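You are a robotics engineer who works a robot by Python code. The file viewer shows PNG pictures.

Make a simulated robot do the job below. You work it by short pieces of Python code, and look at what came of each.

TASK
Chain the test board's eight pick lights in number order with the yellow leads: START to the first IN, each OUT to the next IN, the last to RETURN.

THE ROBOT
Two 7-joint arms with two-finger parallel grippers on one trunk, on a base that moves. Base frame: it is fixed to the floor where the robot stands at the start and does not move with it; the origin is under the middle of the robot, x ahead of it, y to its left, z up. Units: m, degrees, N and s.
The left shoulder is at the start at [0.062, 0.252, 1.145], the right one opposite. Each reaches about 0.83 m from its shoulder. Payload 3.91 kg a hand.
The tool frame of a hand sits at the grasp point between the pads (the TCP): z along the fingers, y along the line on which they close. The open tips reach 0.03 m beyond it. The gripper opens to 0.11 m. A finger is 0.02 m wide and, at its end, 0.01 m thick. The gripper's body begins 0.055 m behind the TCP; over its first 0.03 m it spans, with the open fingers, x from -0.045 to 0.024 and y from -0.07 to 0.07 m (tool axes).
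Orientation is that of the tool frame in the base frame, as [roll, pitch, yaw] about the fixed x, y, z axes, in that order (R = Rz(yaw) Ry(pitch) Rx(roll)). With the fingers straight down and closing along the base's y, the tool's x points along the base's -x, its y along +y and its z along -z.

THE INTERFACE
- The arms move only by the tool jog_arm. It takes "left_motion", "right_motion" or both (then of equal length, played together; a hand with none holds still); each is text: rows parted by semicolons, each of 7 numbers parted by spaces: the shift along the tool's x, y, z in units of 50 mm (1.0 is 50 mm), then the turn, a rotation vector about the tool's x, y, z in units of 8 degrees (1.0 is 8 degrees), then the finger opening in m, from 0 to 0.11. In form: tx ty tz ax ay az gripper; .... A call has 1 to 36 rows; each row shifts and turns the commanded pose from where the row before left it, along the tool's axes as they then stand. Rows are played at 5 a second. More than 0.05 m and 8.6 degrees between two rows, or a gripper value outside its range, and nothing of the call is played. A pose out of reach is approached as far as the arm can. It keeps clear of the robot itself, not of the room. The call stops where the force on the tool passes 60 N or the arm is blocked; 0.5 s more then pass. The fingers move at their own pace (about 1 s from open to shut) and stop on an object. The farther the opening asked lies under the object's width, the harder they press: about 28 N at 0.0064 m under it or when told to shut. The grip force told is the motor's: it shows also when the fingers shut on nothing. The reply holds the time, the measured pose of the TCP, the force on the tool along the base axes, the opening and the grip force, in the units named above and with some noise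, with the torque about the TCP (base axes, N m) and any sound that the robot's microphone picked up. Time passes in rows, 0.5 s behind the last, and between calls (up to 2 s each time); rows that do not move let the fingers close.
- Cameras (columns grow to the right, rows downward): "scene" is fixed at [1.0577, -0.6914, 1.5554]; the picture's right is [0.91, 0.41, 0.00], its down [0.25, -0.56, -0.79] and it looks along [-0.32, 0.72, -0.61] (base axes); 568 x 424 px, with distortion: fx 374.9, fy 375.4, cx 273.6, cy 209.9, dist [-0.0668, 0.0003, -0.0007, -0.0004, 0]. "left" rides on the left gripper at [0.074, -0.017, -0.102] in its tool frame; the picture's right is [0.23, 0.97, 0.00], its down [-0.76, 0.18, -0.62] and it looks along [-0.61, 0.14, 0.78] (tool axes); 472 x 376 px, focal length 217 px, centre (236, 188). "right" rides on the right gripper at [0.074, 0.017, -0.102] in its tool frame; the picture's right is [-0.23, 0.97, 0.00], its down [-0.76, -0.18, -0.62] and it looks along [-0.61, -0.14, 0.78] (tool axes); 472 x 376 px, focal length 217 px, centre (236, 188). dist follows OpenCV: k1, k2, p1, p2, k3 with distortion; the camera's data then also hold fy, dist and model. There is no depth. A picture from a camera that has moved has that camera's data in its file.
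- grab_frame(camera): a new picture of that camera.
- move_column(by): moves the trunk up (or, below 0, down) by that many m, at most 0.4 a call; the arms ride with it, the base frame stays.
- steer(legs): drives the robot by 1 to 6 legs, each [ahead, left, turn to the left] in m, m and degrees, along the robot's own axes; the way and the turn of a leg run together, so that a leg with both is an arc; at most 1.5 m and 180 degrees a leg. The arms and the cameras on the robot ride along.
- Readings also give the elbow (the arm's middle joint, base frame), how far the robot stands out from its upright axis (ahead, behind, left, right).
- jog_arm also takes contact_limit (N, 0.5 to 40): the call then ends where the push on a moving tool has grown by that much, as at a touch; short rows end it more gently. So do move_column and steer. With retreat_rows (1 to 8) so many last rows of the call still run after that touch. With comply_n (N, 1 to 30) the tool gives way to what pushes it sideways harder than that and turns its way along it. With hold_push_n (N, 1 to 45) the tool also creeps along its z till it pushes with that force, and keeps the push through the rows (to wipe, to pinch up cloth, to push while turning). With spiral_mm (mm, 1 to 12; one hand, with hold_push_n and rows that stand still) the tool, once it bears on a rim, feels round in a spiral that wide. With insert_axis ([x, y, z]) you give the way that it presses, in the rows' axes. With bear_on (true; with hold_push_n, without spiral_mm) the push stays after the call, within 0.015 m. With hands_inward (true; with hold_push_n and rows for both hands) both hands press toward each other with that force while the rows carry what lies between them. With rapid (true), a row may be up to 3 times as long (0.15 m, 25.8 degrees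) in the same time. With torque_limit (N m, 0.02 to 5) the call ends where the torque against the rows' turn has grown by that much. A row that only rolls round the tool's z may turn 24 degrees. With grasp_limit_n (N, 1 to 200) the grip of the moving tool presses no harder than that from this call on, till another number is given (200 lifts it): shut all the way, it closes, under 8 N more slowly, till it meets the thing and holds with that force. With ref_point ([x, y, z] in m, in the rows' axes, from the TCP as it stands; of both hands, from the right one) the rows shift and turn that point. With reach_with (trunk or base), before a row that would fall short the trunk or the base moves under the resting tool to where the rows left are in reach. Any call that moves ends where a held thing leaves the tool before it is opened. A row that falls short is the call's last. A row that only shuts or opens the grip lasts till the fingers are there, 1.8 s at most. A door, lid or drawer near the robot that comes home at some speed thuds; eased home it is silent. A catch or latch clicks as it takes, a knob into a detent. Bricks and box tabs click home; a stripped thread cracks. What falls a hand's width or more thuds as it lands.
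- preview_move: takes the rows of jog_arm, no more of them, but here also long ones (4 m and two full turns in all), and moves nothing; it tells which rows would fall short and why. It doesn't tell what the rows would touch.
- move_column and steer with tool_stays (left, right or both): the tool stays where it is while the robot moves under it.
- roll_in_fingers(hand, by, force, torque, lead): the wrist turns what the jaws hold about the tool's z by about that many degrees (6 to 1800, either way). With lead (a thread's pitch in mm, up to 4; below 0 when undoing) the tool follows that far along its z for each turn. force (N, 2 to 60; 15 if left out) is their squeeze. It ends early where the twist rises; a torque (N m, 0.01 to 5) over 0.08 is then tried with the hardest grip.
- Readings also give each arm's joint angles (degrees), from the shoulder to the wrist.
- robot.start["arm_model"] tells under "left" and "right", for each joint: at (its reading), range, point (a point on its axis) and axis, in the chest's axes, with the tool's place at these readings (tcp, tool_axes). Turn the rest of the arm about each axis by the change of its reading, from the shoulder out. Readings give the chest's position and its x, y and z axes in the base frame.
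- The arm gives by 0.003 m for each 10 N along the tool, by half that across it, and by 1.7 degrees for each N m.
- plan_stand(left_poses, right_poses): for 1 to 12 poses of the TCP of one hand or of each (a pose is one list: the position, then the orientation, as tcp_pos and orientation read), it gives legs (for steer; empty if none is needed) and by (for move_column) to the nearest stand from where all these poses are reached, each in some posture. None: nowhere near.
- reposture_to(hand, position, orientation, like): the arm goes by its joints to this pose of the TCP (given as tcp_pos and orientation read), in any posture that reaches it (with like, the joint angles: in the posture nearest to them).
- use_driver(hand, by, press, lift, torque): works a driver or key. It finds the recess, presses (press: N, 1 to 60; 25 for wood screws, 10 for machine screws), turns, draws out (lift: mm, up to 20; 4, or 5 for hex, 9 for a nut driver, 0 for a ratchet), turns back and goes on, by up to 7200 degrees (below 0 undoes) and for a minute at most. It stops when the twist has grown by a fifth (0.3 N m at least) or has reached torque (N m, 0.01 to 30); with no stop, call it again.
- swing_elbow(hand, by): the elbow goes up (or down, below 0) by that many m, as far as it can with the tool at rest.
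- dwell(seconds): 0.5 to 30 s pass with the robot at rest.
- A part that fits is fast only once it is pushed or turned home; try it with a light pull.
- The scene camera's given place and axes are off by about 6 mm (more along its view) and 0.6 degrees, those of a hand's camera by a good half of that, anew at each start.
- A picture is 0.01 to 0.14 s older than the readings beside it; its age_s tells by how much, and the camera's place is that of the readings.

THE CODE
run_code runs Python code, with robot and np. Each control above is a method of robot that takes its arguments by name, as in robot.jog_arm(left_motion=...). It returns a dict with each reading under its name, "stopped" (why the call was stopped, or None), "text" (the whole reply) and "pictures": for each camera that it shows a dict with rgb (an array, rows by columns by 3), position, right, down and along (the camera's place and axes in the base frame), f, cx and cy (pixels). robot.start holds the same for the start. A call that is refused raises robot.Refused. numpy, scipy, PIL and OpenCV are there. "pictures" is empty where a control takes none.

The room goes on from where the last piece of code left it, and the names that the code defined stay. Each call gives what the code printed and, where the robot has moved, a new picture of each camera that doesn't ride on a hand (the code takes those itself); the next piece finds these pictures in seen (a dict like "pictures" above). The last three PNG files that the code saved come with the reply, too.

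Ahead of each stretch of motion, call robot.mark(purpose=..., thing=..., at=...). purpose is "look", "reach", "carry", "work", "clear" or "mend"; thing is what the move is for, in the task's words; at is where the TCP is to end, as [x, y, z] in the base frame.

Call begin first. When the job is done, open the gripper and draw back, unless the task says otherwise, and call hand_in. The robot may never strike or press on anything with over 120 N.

Request:
begin()

```text
The code runs in /workdir/runs/start0.
t: 0.0
left_tcp_pos: [0.3185, 0.178, 1.2886]
left_orientation: [-179.8, 0.0, -179.8]
left_contact_force: [0.0, -0.5, -0.1]
left_wrist_torque: [0.0, -0.01, 0.0]
left_finger_gap: 0.11
left_grip_force: 0.1
left_joint angles: [155.9, 40.0, -74.3, 107.7, 136.1, -115.2, 83.2]
left_elbow: [0.2652, 0.4469, 1.3265]
right_tcp_pos: [0.4588, -0.1127, 1.3035]
right_orientation: [-180.0, 0.0, -180.0]
right_contact_force: [0.3, -0.1, 1.4]
right_wrist_torque: [-0.01, 0.0, 0.04]
right_finger_gap: 0.11
right_grip_force: 0.1
right_joint angles: [154.6, 20.9, -85.7, 74.7, -57.4, 115.2, -117.3]
right_elbow: [0.3141, -0.3441, 1.3494]
trunk travel left (down, up): [-0.408, 0.106]
robot x, y, heading: [0.0003, -0.002, -0.0]
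stands out: [0.508, 0.288, 0.515, 0.413]
chest position: [0.0438, 0.0005, 1.1548]
chest axes: [[0.899, 0.0, -0.438], [0.0, 1.0, 0.0], [0.438, 0.0, 0.899]]
at 0 s; pictures: scene
```

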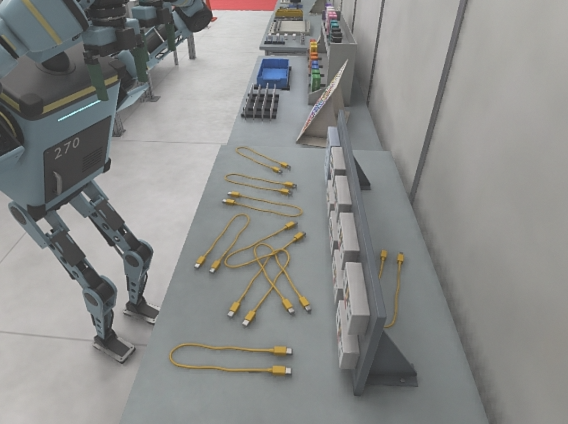

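```python
from PIL import Image
import cv2, json
print(robot.start.keys())
print(robot.start['text'])
print(robot.start['arm_model'])
print([m for m in dir(robot) if not m.startswith('_')])
def save(rgb,name,s=2):
    im=Image.fromarray(np.asarray(rgb).astype(np.uint8))
    if s!=1: im=im.resize((int(im.width*s),int(im.height*s)),Image.BICUBIC)
    im.save(name)
P={}
for c in ['scene','left','right']:
    r=robot.grab_frame(camera=c)
    p=r['pictures'][c]; P[c]=p
    print(c,{k:v for k,v in p.items() if k!='rgb'})
    save(p['rgb'],c+'.png',3 if c=='scene' else 2)
```

```text
dict_keys(['stopped', 'text', 't', 'left_tcp_pos', 'left_orientation', 'left_contact_force', 'left_wrist_torque', 'left_finger_gap', 'left_grip_force', 'left_joint angles', 'left_elbow', 'right_tcp_pos', 'right_orientation', 'right_contact_force', 'right_wrist_torque', 'right_finger_gap', 'right_grip_force', 'right_joint angles', 'right_elbow', 'trunk travel left (down, up)', 'robot x, y, heading', 'stands out', 'chest position', 'chest axes', 'pictures', 'arm_model'])
t: 0.0
left_tcp_pos: [0.3185, 0.178, 1.2886]
left_orientation: [-179.8, 0.0, -179.8]
left_contact_force: [0.0, -0.5, -0.1]
left_wrist_torque: [0.0, -0.01, 0.0]
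left_finger_gap: 0.11
left_grip_force: 0.1
left_joint angles: [155.9, 40.0, -74.3, 107.7, 136.1, -115.2, 83.2]
left_elbow: [0.2652, 0.4469, 1.3265]
right_tcp_pos: [0.4588, -0.1127, 1.3035]
right_orientation: [-180.0, 0.0, -180.0]
right_contact_force: [0.3, -0.1, 1.4]
right_wrist_torque: [-0.01, 0.0, 0.04]
right_finger_gap: 0.11
right_grip_force: 0.1
right_joint angles: [154.6, 20.9, -85.7, 74.7, -57.4, 115.2, -117.3]
right_elbow: [0.3141, -0.3441, 1.3494]
trunk travel left (down, up): [-0.408, 0.106]
robot x, y, heading: [0.0003, -0.002, -0.0]
stands out: [0.508, 0.288, 0.515, 0.413]
chest position: [0.0438, 0.0005, 1.1548]
chest axes: [[0.899, 0.0, -0.438], [0.0, 1.0, 0.0], [0.438, 0.0, 0.899]]
{'left': {'at': [155.85, 40.01, -74.26, 107.75, 136.12, -115.17, 83.24], 'range': [[-66.0, 170.0], [-23.0, 147.0], [-147.0, 147.0], [2.0, 144.0], [-164.0, 164.0], [-115.0, 115.0], [-172.0, 172.0]], 'point': [[0.02, 0.182, 0.0], [0.02, 0.252, 0.0], [0.0513, 0.3162, 0.0698], [0.1245, 0.4439, 0.2529], [0.1246, 0.3672, 0.3213], [0.1058, 0.1796, 0.4113], [0.1299, 0.1795, 0.3618]], 'axis': [[0.0, -1.0, 0.0], [-0.9125, 0.0, 0.4091], [-0.3133, -0.643, -0.6989], [0.9496, -0.2078, -0.2346], [0.0901, 0.8981, -0.4305], [-0.8926, -0.119, -0.4349], [-0.4382, 0.0013, 0.8989]], 'slides': [False, False, False, False, False, False, False], 'tcp': [0.189, 0.1794, 0.2405], 'tool_axes': [[-0.8989, -0.0012, -0.4382], [-0.0005, 1.0, -0.0017], [0.4382, -0.0013, -0.8989]]}, 'right': {'at': [154.6, 20.89, -85.65, 74.69, -57.36, 115.16, -117.3], 'range': [[-66.0, 170.0], [-23.0, 147.0], [-147.0, 147.0], [2.0, 144.0], [-164.0, 164.0], [-115.0, 115.0], [-172.0, 172.0]], 'point': [[0.02, -0.182, 0.0], [0.02, -0.252, 0.0], [0.06, -0.2876, 0.0843], [0.1559, -0.3427, 0.2915], [0.1852, -0.2814, 0.3685], [0.2243,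 -0.1134, 0.4864], [0.2483, -0.1134, 0.4369]], 'axis': [[0.0, -1.0, 0.0], [0.9033, 0.0, -0.429], [0.4008, -0.3566, 0.8439], [-0.9123, -0.0708, 0.4033], [0.1869, 0.8043, 0.5641], [-0.7988, 0.4587, -0.3893], [0.4381, 0.0, -0.8989]], 'slides': [False, False, False, False, False, False, False], 'tcp': [0.3075, -0.1134, 0.3156], 'tool_axes': [[-0.8989, 0.0, -0.4381], [0.0, 1.0, 0.0], [0.4381, 0.0, -0.8989]]}}
['Refused', 'start']
scene {'position': array([ 1.0577, -0.6914,  1.5554]), 'right': array([0.914 , 0.4056, 0.    ]), 'down': array([ 0.2478, -0.5585, -0.7916]), 'along': array([-0.3211,  0.7236, -0.611 ]), 'f': 374.9, 'cx': 273.6, 'cy': 209.9, 'fy': 375.4, 'dist': array([-0.0668,  0.0003, -0.0007, -0.0004,  0.    ]), 'model': 'radial', 'age_s': 0.018}
left {'position': array([0.2446, 0.1635, 1.389 ]), 'right': array([-0.2275,  0.9738, -0.0015]), 'down': array([0.7618, 0.179 , 0.6224]), 'along': array([ 0.6064,  0.1404, -0.7826]), 'f': 217.3, 'cx': 236.0, 'cy': 188.0, 'age_s': 0.035}
right {'position': array([ 0.3841, -0.0954,  1.4043]), 'right': array([ 2.268e-01,  9.739e-01, -5.000e-04]), 'down': array([ 0.7621, -0.1772,  0.6229]), 'along': array([ 0.6065, -0.1417, -0.7823]), 'f': 217.3, 'cx': 236.0, 'cy': 188.0, 'age_s': 0.019}
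at 0 s; pictures: scene.png, left.png, right.png
```

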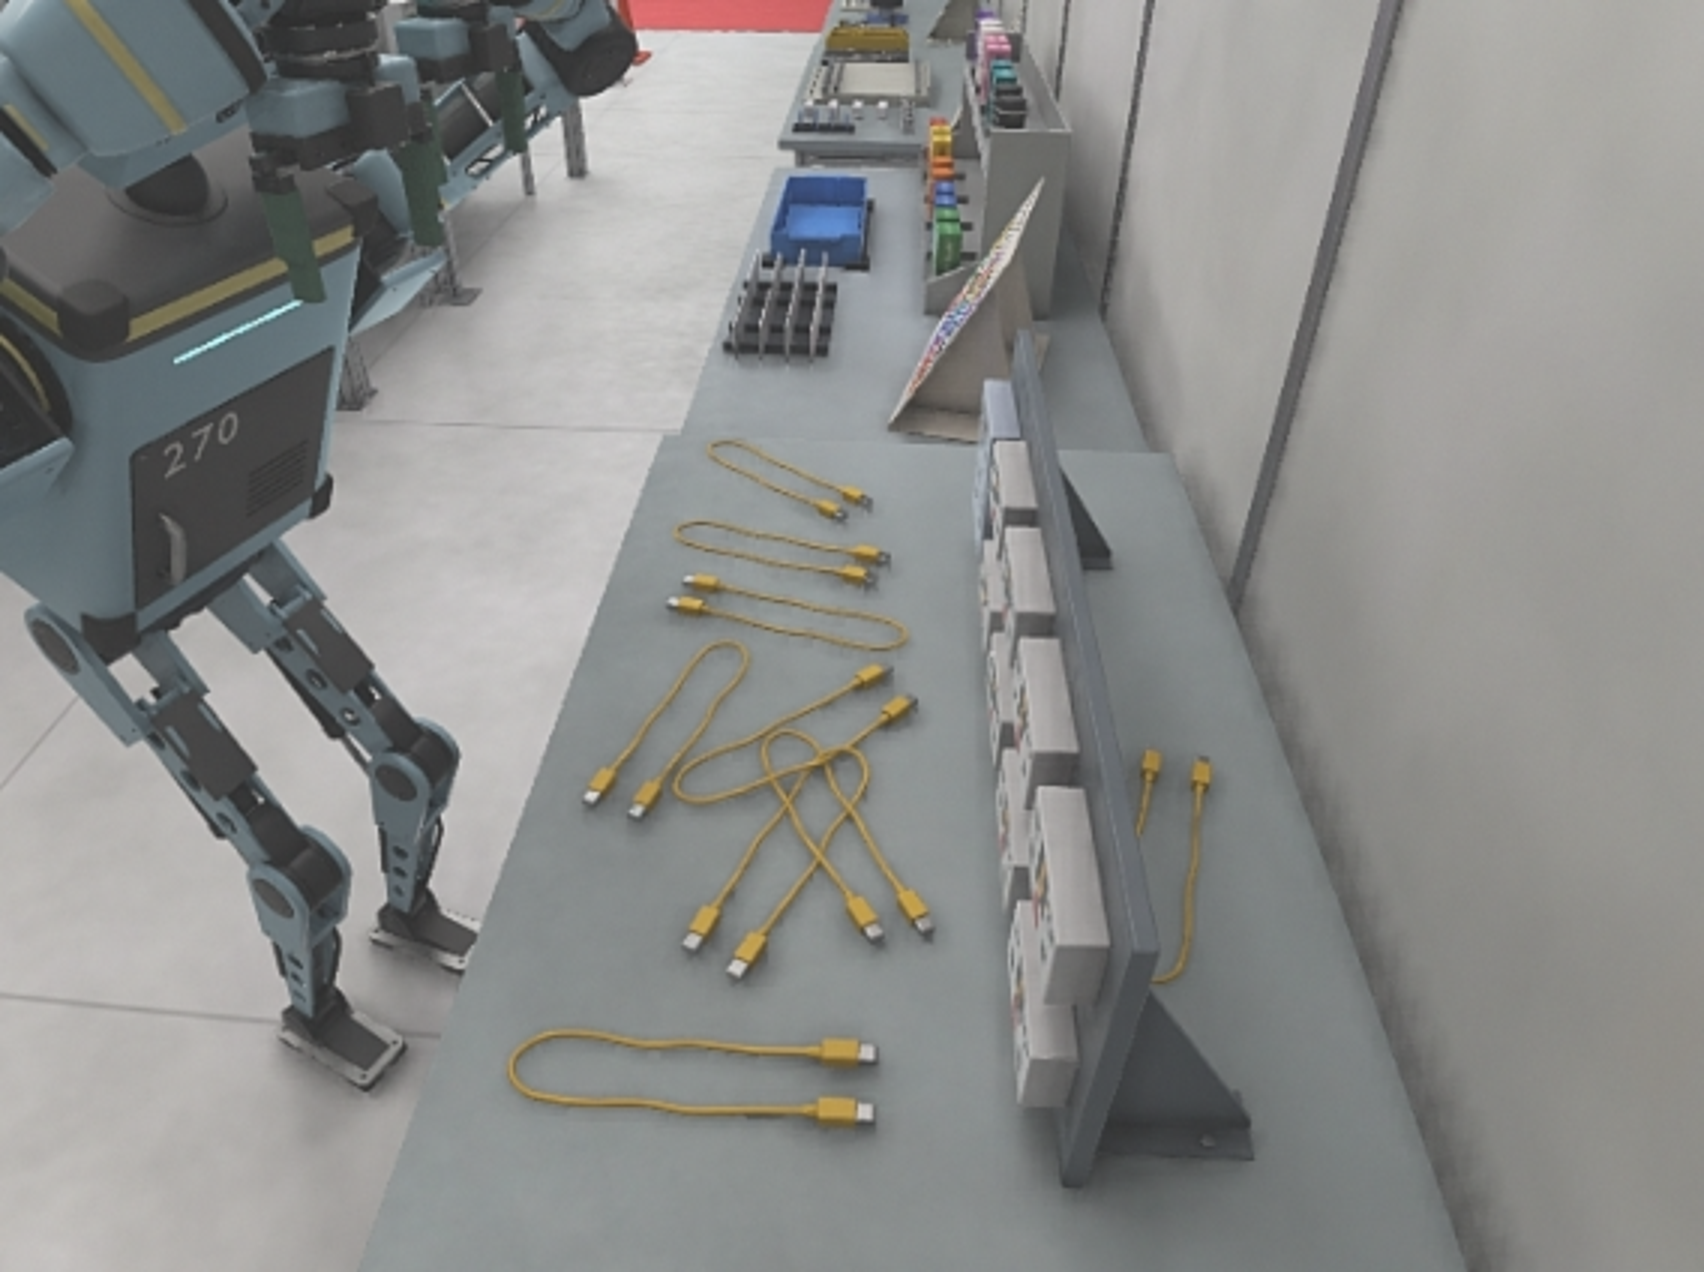

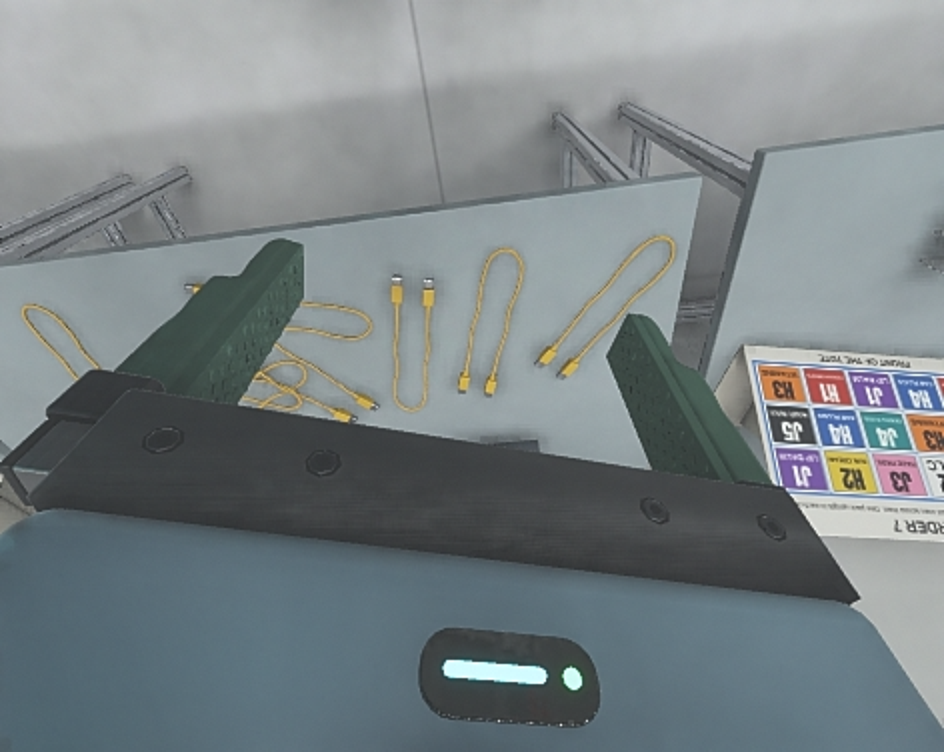

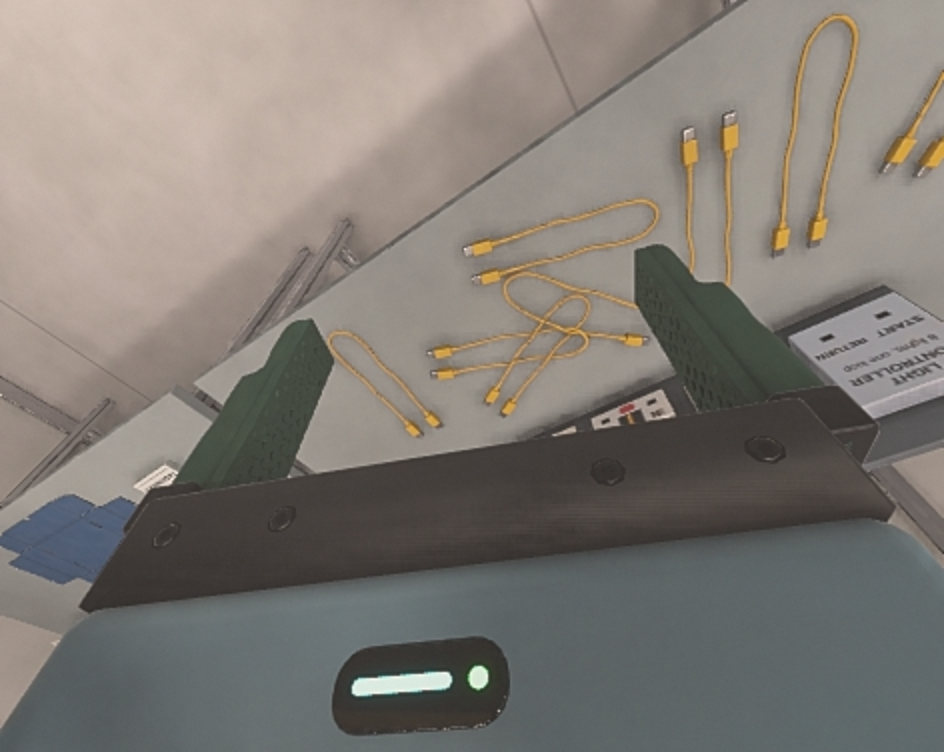

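```python
from scipy.spatial.transform import Rotation as Rot
from scipy.optimize import least_squares
from PIL import ImageDraw
np.set_printoptions(precision=4,suppress=True,linewidth=160)
def grab(c,n=6):
    acc=None
    for i in range(n):
        r=robot.grab_frame(camera=c); p=r['pictures'][c]
        a=np.asarray(p['rgb']).astype(np.float32)
        acc=a if acc is None else acc+a
    p=dict(p); p['rgb']=acc/n; p['r']={k:v for k,v in r.items() if k!='pictures'}
    return p
def camR(p):
    R=np.array([p['right'],p['down'],p['along']],float).T
    U,S,Vt=np.linalg.svd(R); return U@Vt
def camK(p): return np.array([[p['f'],0,p['cx']],[0,p.get('fy',p['f']),p['cy']],[0,0,1.]])
def ray(p,u,v):
    d=p.get('dist',None)
    x=cv2.undistortPoints(np.array([[[u,v]]],float),camK(p),np.array(d,float) if d is not None else None)[0,0]
    w=camR(p)@np.array([x[0],x[1],1.]); return np.array(p['position'],float),w/np.linalg.norm(w)
def proj(p,X):
    X=np.atleast_2d(np.array(X,float)); Y=(X-p['position'])@camR(p)
    d=p.get('dist',None)
    o,_=cv2.projectPoints(Y.reshape(-1,1,3),np.zeros(3),np.zeros(3),camK(p),np.array(d,float) if d is not None else None)
    return o.reshape(-1,2)
def onz(p,u,v,z):
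    o,w=ray(p,u,v); return o+w*(z-o[2])/w[2]
def onplane(p,u,v,p0,n):
    o,w=ray(p,u,v); return o+w*np.dot(np.array(p0)-o,n)/np.dot(w,n)
def tri(obs):
    A=np.zeros((3,3));b=np.zeros(3);rs=[ray(*o) for o in obs]
    for o,w in rs:
        M=np.eye(3)-np.outer(w,w);A+=M;b+=M@o
    X=np.linalg.solve(A,b)
    return X,[round(float(np.linalg.norm(np.cross(X-o,w))),4) for o,w in rs]
def crop(p,box,name,s=6,grid=20,pts=None,gain=1.0,flip=False):
    x0,y0,x1,y1=box
    a=np.clip(np.asarray(p['rgb'])[y0:y1,x0:x1]*gain,0,255).astype(np.uint8)
    im=Image.fromarray(a).resize(((x1-x0)*s,(y1-y0)*s),Image.LANCZOS)
    d=ImageDraw.Draw(im)
    if grid:
        for x in range((x0//grid+1)*grid,x1,grid):
            d.line([((x-x0+.5)*s,0),((x-x0+.5)*s,8)],fill=(255,0,0)); d.text(((x-x0+.5)*s+2,8),str(x),fill=(255,0,0))
        for y in range((y0//grid+1)*grid,y1,grid):
            d.line([(0,(y-y0+.5)*s),(8,(y-y0+.5)*s)],fill=(255,0,0)); d.text((10,(y-y0+.5)*s-5),str(y),fill=(255,0,0))
    if pts is not None:
        for u,v in pts:
            x=(u-x0+.5)*s;y=(v-y0+.5)*s
            d.line([(x-4,y),(x+4,y)],fill=(255,0,255));d.line([(x,y-4),(x,y+4)],fill=(255,0,255))
    if flip: im=im.rotate(180)
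    im.save(name)
S0=grab('scene',10);L0=grab('left',10);R0=grab('right',10)
crop(S0,(160,130,330,260),'a.png',8)
crop(S0,(160,250,330,390),'b.png',8)
crop(R0,(200,0,472,230),'c.png',5)
```

```text
at 0 s; pictures: a.png, b.png, c.png
```

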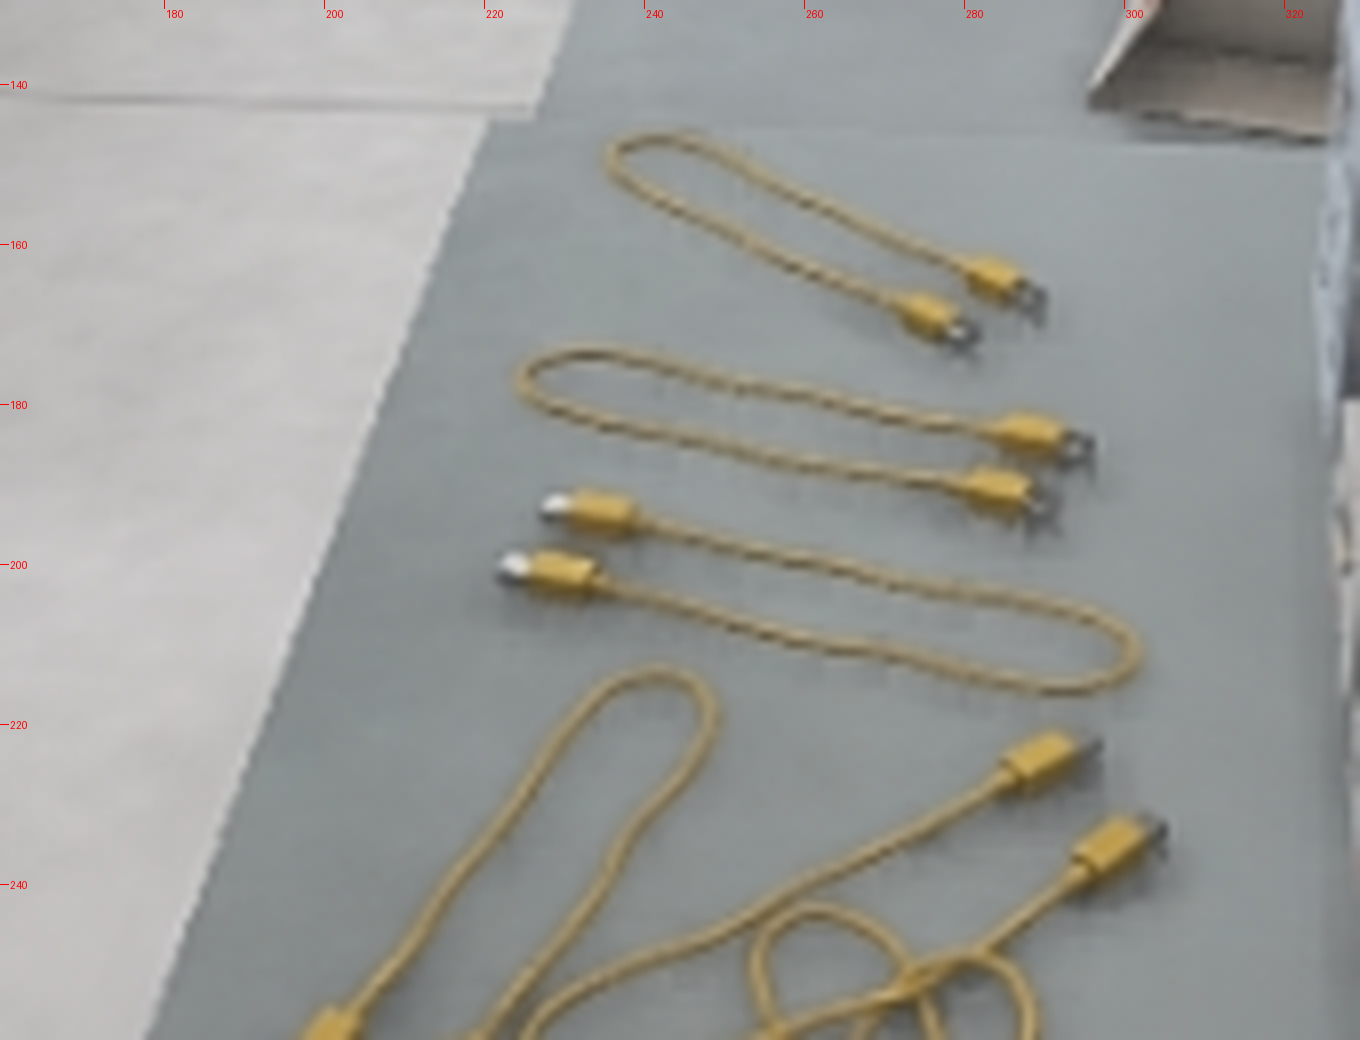

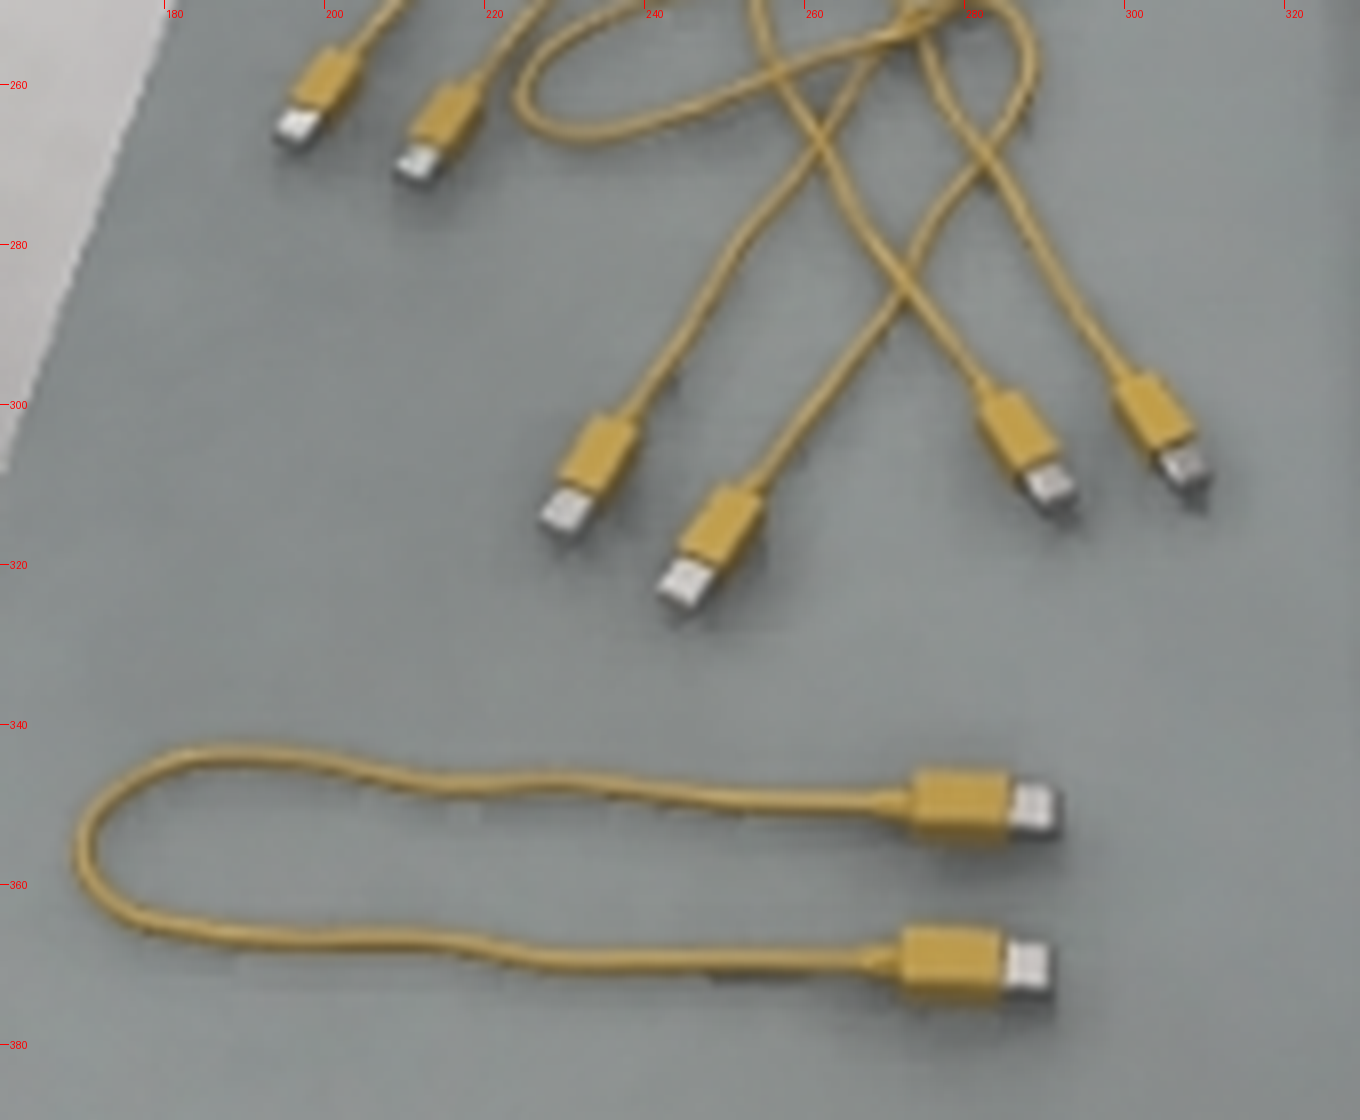

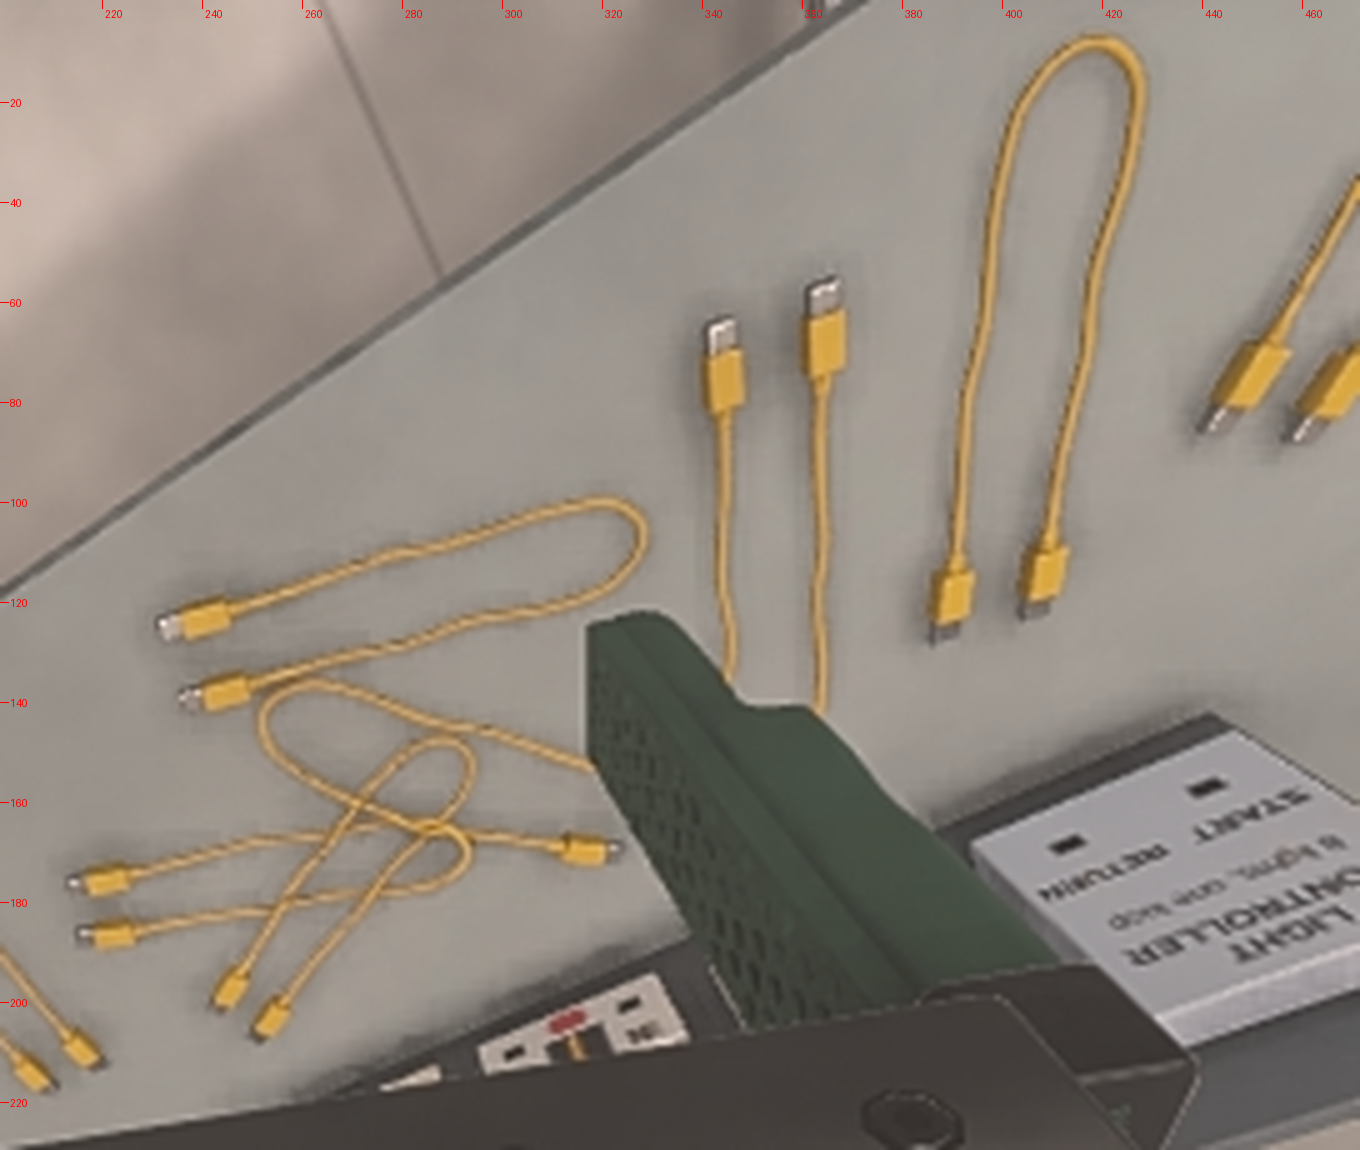

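```python
crop(L0,(150,70,400,230),'a.png',6)
crop(S0,(310,90,440,250),'b.png',8)
crop(S0,(310,230,440,410),'c.png',8)
```

```text
at 0 s; pictures: a.png, b.png, c.png
```

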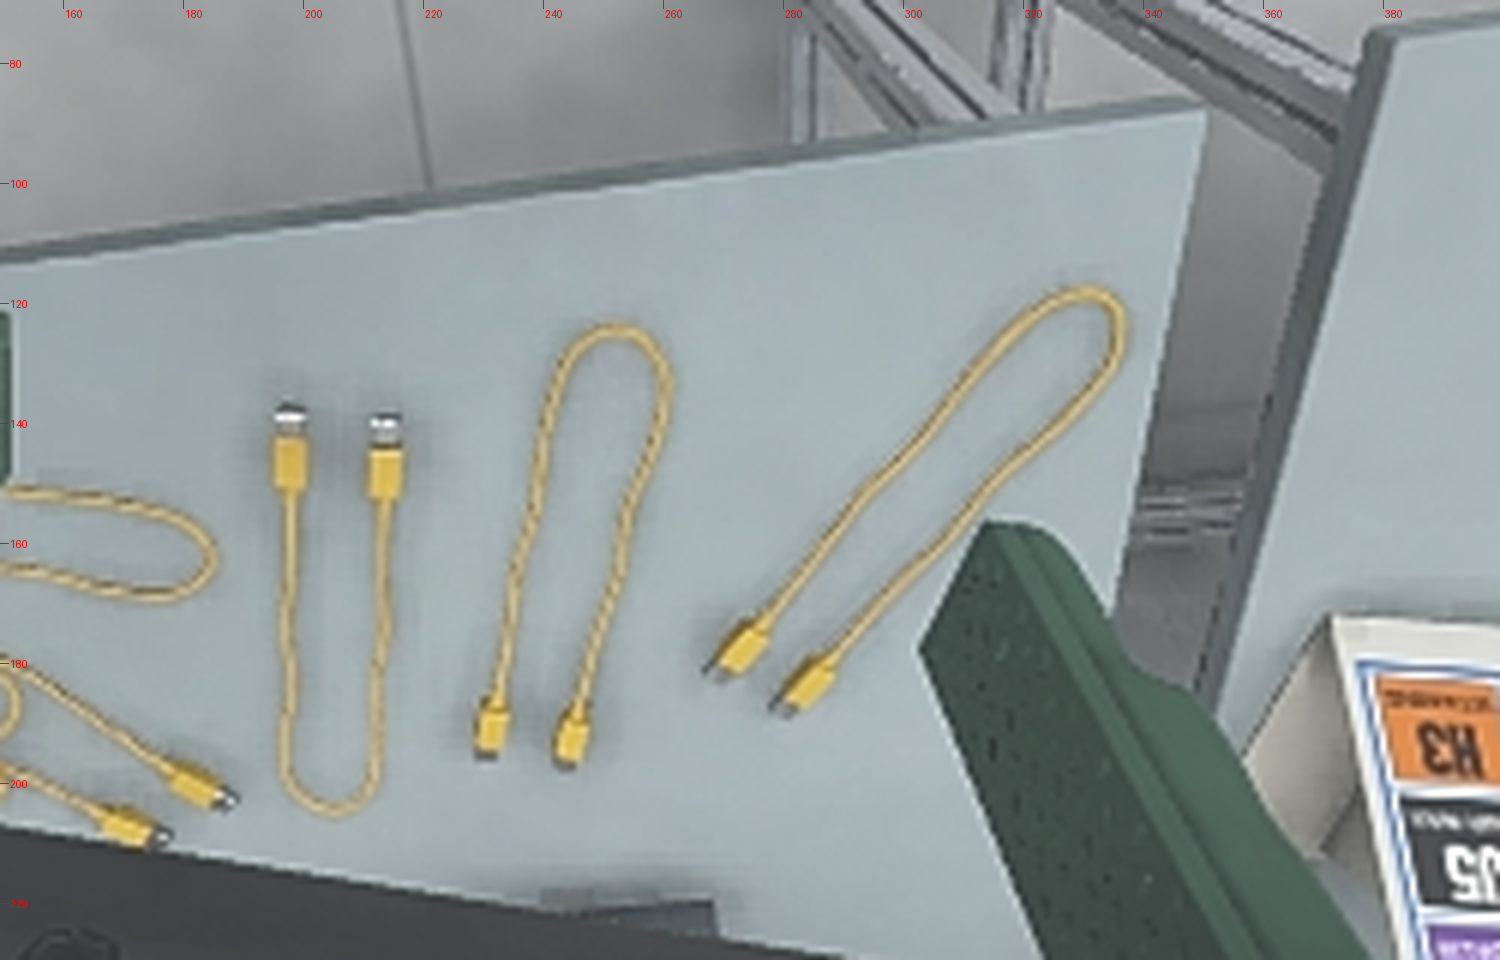

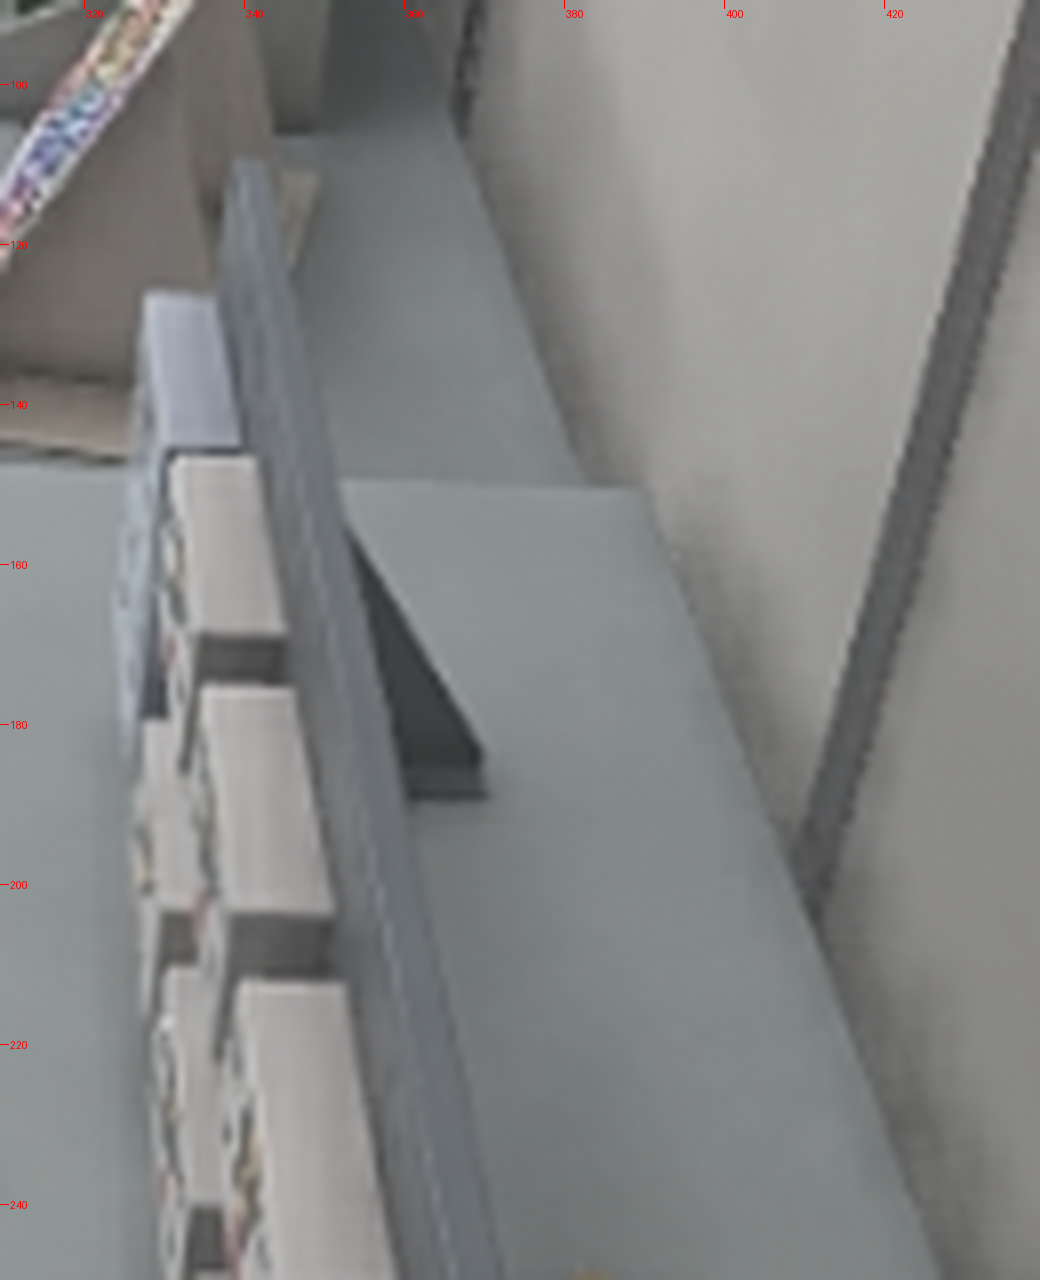

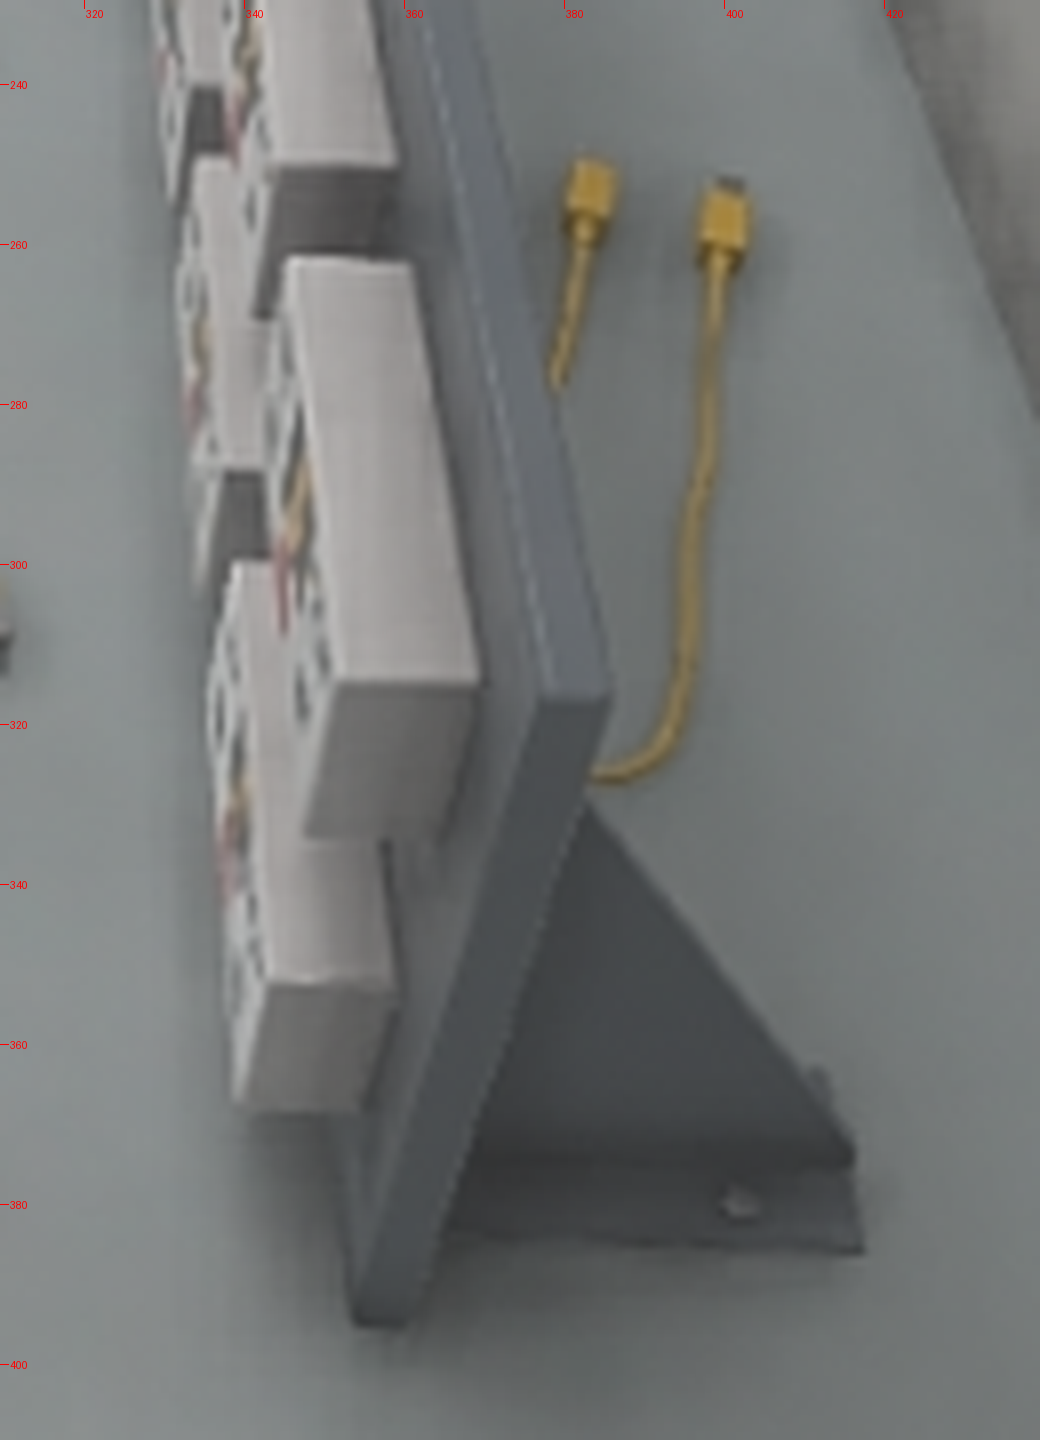

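```python
def cp(box,s,x,y): return (box[0]+x/s-.5, box[1]+y/s-.5)
sa=lambda x,y:(S0,)+cp((160,130),8,x,y)
sb=lambda x,y:(S0,)+cp((160,250),8,x,y)
rc=lambda x,y:(R0,)+cp((200,0),5,x,y)
la=lambda x,y:(L0,)+cp((150,70),6,x,y)
obs={'A1':[sa(990,277),la(806,685)],'A2':[sa(925,315),la(742,645),rc(1252,375)],
'B1':[sa(1030,435),la(572,735),rc(1045,572)],'B2':[sa(997,490),la(491,725),rc(952,595)],
'C1':[sa(602,513),la(385,473),rc(826,343)],'C2':[sa(563,572),la(290,464),rc(724,380)],
'D1':[sb(325,80),rc(206,618)],'D2':[sb(445,117),rc(226,692)],
'E1':[sa(1040,762),la(194,783)],'E2':[sa(1112,852),la(127,826),rc(585,850)],
'F1':[sb(598,455),rc(107,880)],'F2':[sb(720,525),rc(114,935)],
'G1':[sb(1020,432),rc(230,988)],'G2':[sb(1156,412),rc(271,1017)],
'H1':[sb(960,803),rc(82,1049)],'H2':[sb(953,962),rc(34,1075)]}
for k,o in obs.items(): print(k,*tri(o))
```

```text
A1 [0.6102 0.4012 0.8534] [0.0014, 0.0014]
A2 [0.5969 0.3599 0.8518] [0.002, 0.0029, 0.0031]
B1 [0.675  0.2914 0.8504] [0.0021, 0.0029, 0.0028]
B2 [0.6778 0.2477 0.8506] [0.0024, 0.0026, 0.0025]
C1 [0.5393 0.1669 0.8531] [0.001, 0.0016, 0.0022]
C2 [0.5448 0.1238 0.8534] [0.0014, 0.0019, 0.0025]
D1 [ 0.6009 -0.1343  0.856 ] [0.0007, 0.0007]
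D2 [ 0.6447 -0.1323  0.8552] [0.0003, 0.0003]
E1 [0.7568 0.0978 0.848 ] [0.002, 0.002]
E2 [0.7994 0.0617 0.8481] [0.0019, 0.0021, 0.0016]
F1 [ 0.753  -0.2295  0.8527] [0.0003, 0.0003]
F2 [ 0.7961 -0.2368  0.8525] [0.0003, 0.0003]
G1 [ 0.8601 -0.1723  0.8508] [0.0016, 0.0016]
G2 [ 0.8935 -0.1497  0.8503] [0.0022, 0.0022]
H1 [ 0.8922 -0.2874  0.8489] [0.0003, 0.0003]
H2 [ 0.9087 -0.3289  0.8492] [0.0008, 0.0008]
at 0 s; pictures: none, as the robot has not moved
```

```python
ZT=0.845
s1=lambda x,y:(S0,)+cp((310,90),8,x,y)
s2=lambda x,y:(S0,)+cp((310,230),8,x,y)
print('board near bottom',onz(*s2(352,1325),ZT),onz(*s2(405,1327),ZT))
print('foot',onz(*s2(865,1252),ZT),onz(*s1(490,800),ZT))
print('board far bottom (left cam)',onz(*la(712,901),ZT), onz(*rc(1212,712),ZT))
print('bench edge',onz(*la(1204,110),ZT),onz(*la(0,264),ZT),onz(*sa(488,120),ZT),onz(*sb(0,480),ZT),onz(S0,120,423,ZT))
print('bench back',onz(*s1(640,488),ZT),onz(S0,488,423,ZT))
print('I',onz(*s2(590,190),ZT+.006),onz(*s2(725,220),ZT+.006),onz(*s2(600,778),ZT+.002))
b0=onz(*s2(352,1325),ZT)
# top of board: ray meets vertical over b0
for nm,o in [('neartop',s2(540,700))]:
    oo,w=ray(*o); t=np.dot(b0[:2]-oo[:2],w[:2])/np.dot(w[:2],w[:2]); print(nm,oo+t*w)
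print('ctrl top',tri([s1(148,293),rc(1400,975)]))
print('ctrl corner',tri([s1(160,450),rc(1160,1012)]))
print('START',tri([s1(122,545),rc(1206,787)]),'RET',tri([s1(124,602),rc(1066,844)]))
crop(R0,(280,130,472,260),'c.png',7,flip=True,grid=0)
```

```text
board near bottom [ 1.0598 -0.3184  0.845 ] [ 1.0716 -0.3139  0.845 ]
foot [ 1.1718 -0.2518  0.845 ] [0.9369 0.3842 0.845 ]
board far bottom (left cam) [0.782  0.4077 0.845 ] [0.7874 0.4051 0.845 ]
bench edge [0.3136 0.453  0.845 ] [ 0.4827 -0.0051  0.845 ] [0.3149 0.4561 0.845 ] [ 0.5954 -0.3042  0.845 ] [ 0.6863 -0.5447  0.845 ]
bench back [0.9468 0.6847 0.845 ] [ 1.3048 -0.276   0.845 ]
I [1.0347 0.0881 0.851 ] [1.0792 0.0919 0.851 ] [ 1.0834 -0.1409  0.847 ]
neartop [ 1.0607 -0.3184  1.0919]
ctrl top (array([0.7824, 0.3311, 1.0634]), [0.0034, 0.0034])
ctrl corner (array([0.8107, 0.2641, 1.0374]), [0.0018, 0.0018])
START (array([0.7737, 0.3452, 0.9388]), [0.0103, 0.0103]) RET (array([0.7913, 0.2834, 0.9469]), [0.0136, 0.0136])
at 0 s; pictures: c.png
```

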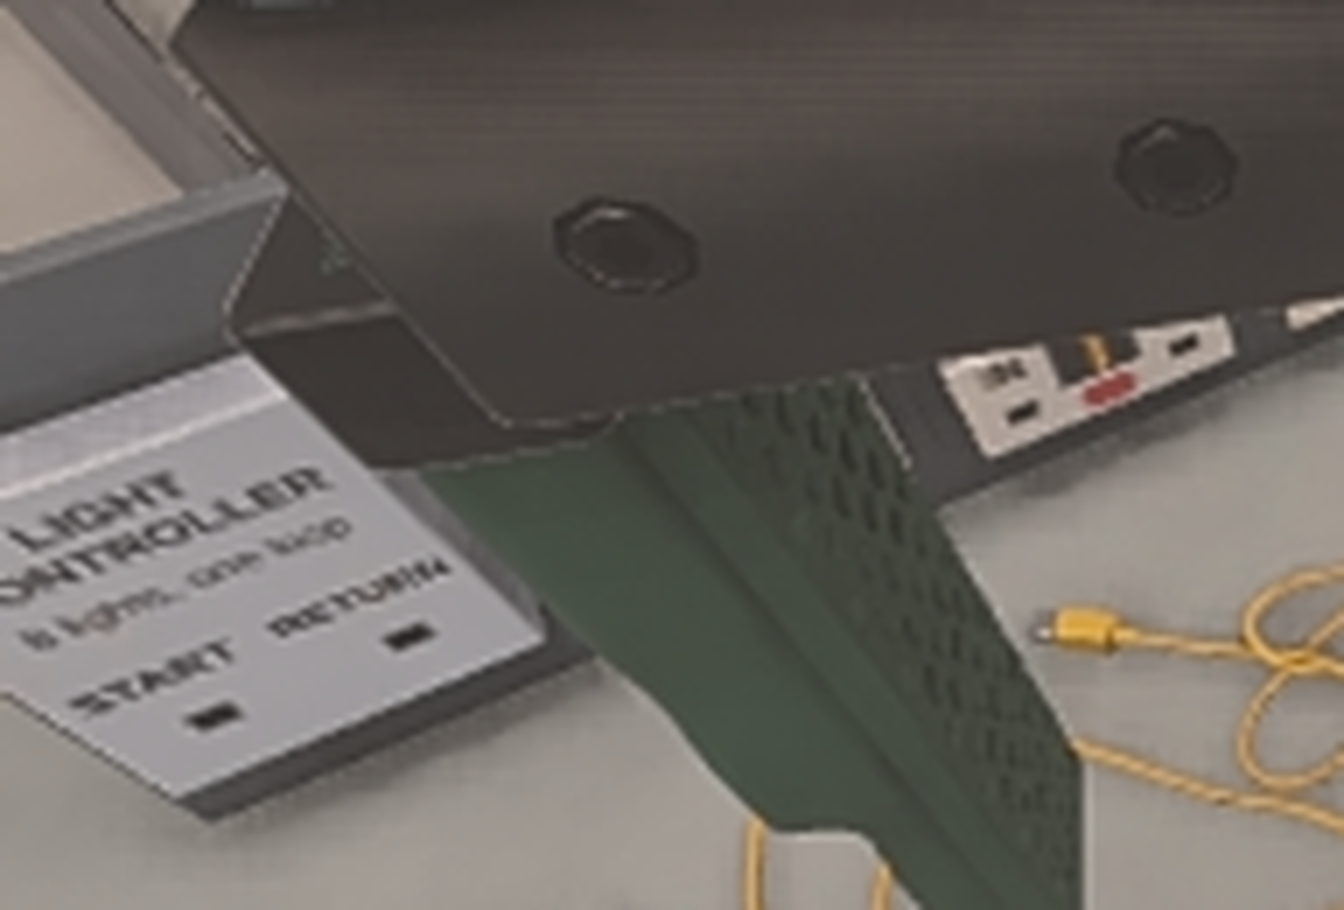

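```python
for nm,(u,v),y in [('plate bottom',(235/3,565/3),0),('led',(240/3,330/3),0),('chest top',(240/3,285/3),0),('waist',(215/3,600/3),0),('rknee front',(345/3,870/3),-0.11),('lknee front',(455/3,755/3),0.11)]:
    print(nm,onplane(S0,u,v,[0,y,0],[0,1,0]))
print('toe',onz(S0,405/3,1045/3,0.02),onz(S0,372/3,1085/3,0.02),onz(S0,470/3,968/3,0.02))
crop(S0,(0,0,230,200),'a.png',6,gain=1.4)
print(robot.plan_stand(left_poses=[[0.75,0.33,0.96,180,-35,200.6]],right_poses=[[1.0,-0.28,0.95,180,-35,200.6]]))
print(Rot.from_euler('xyz',[180,-35,180],degrees=True).as_matrix(),Rot.from_euler('xyz',[180,35,180],degrees=True).as_matrix())
```

```text
plate bottom [0.009  0.     0.8335]
led [0.1466 0.     1.1417]
chest top [0.1657 0.     1.1886]
waist [-0.0549  0.      0.7645]
rknee front [ 0.1616 -0.11    0.4927]
lknee front [0.1577 0.11   0.4931]
toe [ 0.0908 -0.082   0.02  ] [ 0.09   -0.1568  0.02  ] [0.0947 0.0751 0.02  ]
{'stopped': None, 'text': 'legs: [[0.45, -0.075, 0.0], [0.0, 0.0, 15.0]]\nby: 0.0', 'legs': [[0.45, -0.075, 0.0], [0.0, 0.0, 15.0]], 'by': 0.0, 'pictures': {}}
[[-0.8192  0.     -0.5736]
 [ 0.      1.      0.    ]
 [ 0.5736  0.     -0.8192]] [[-0.8192  0.      0.5736]
 [ 0.      1.      0.    ]
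 [-0.5736  0.     -0.8192]]
at 0 s; pictures: scene, a.png
```

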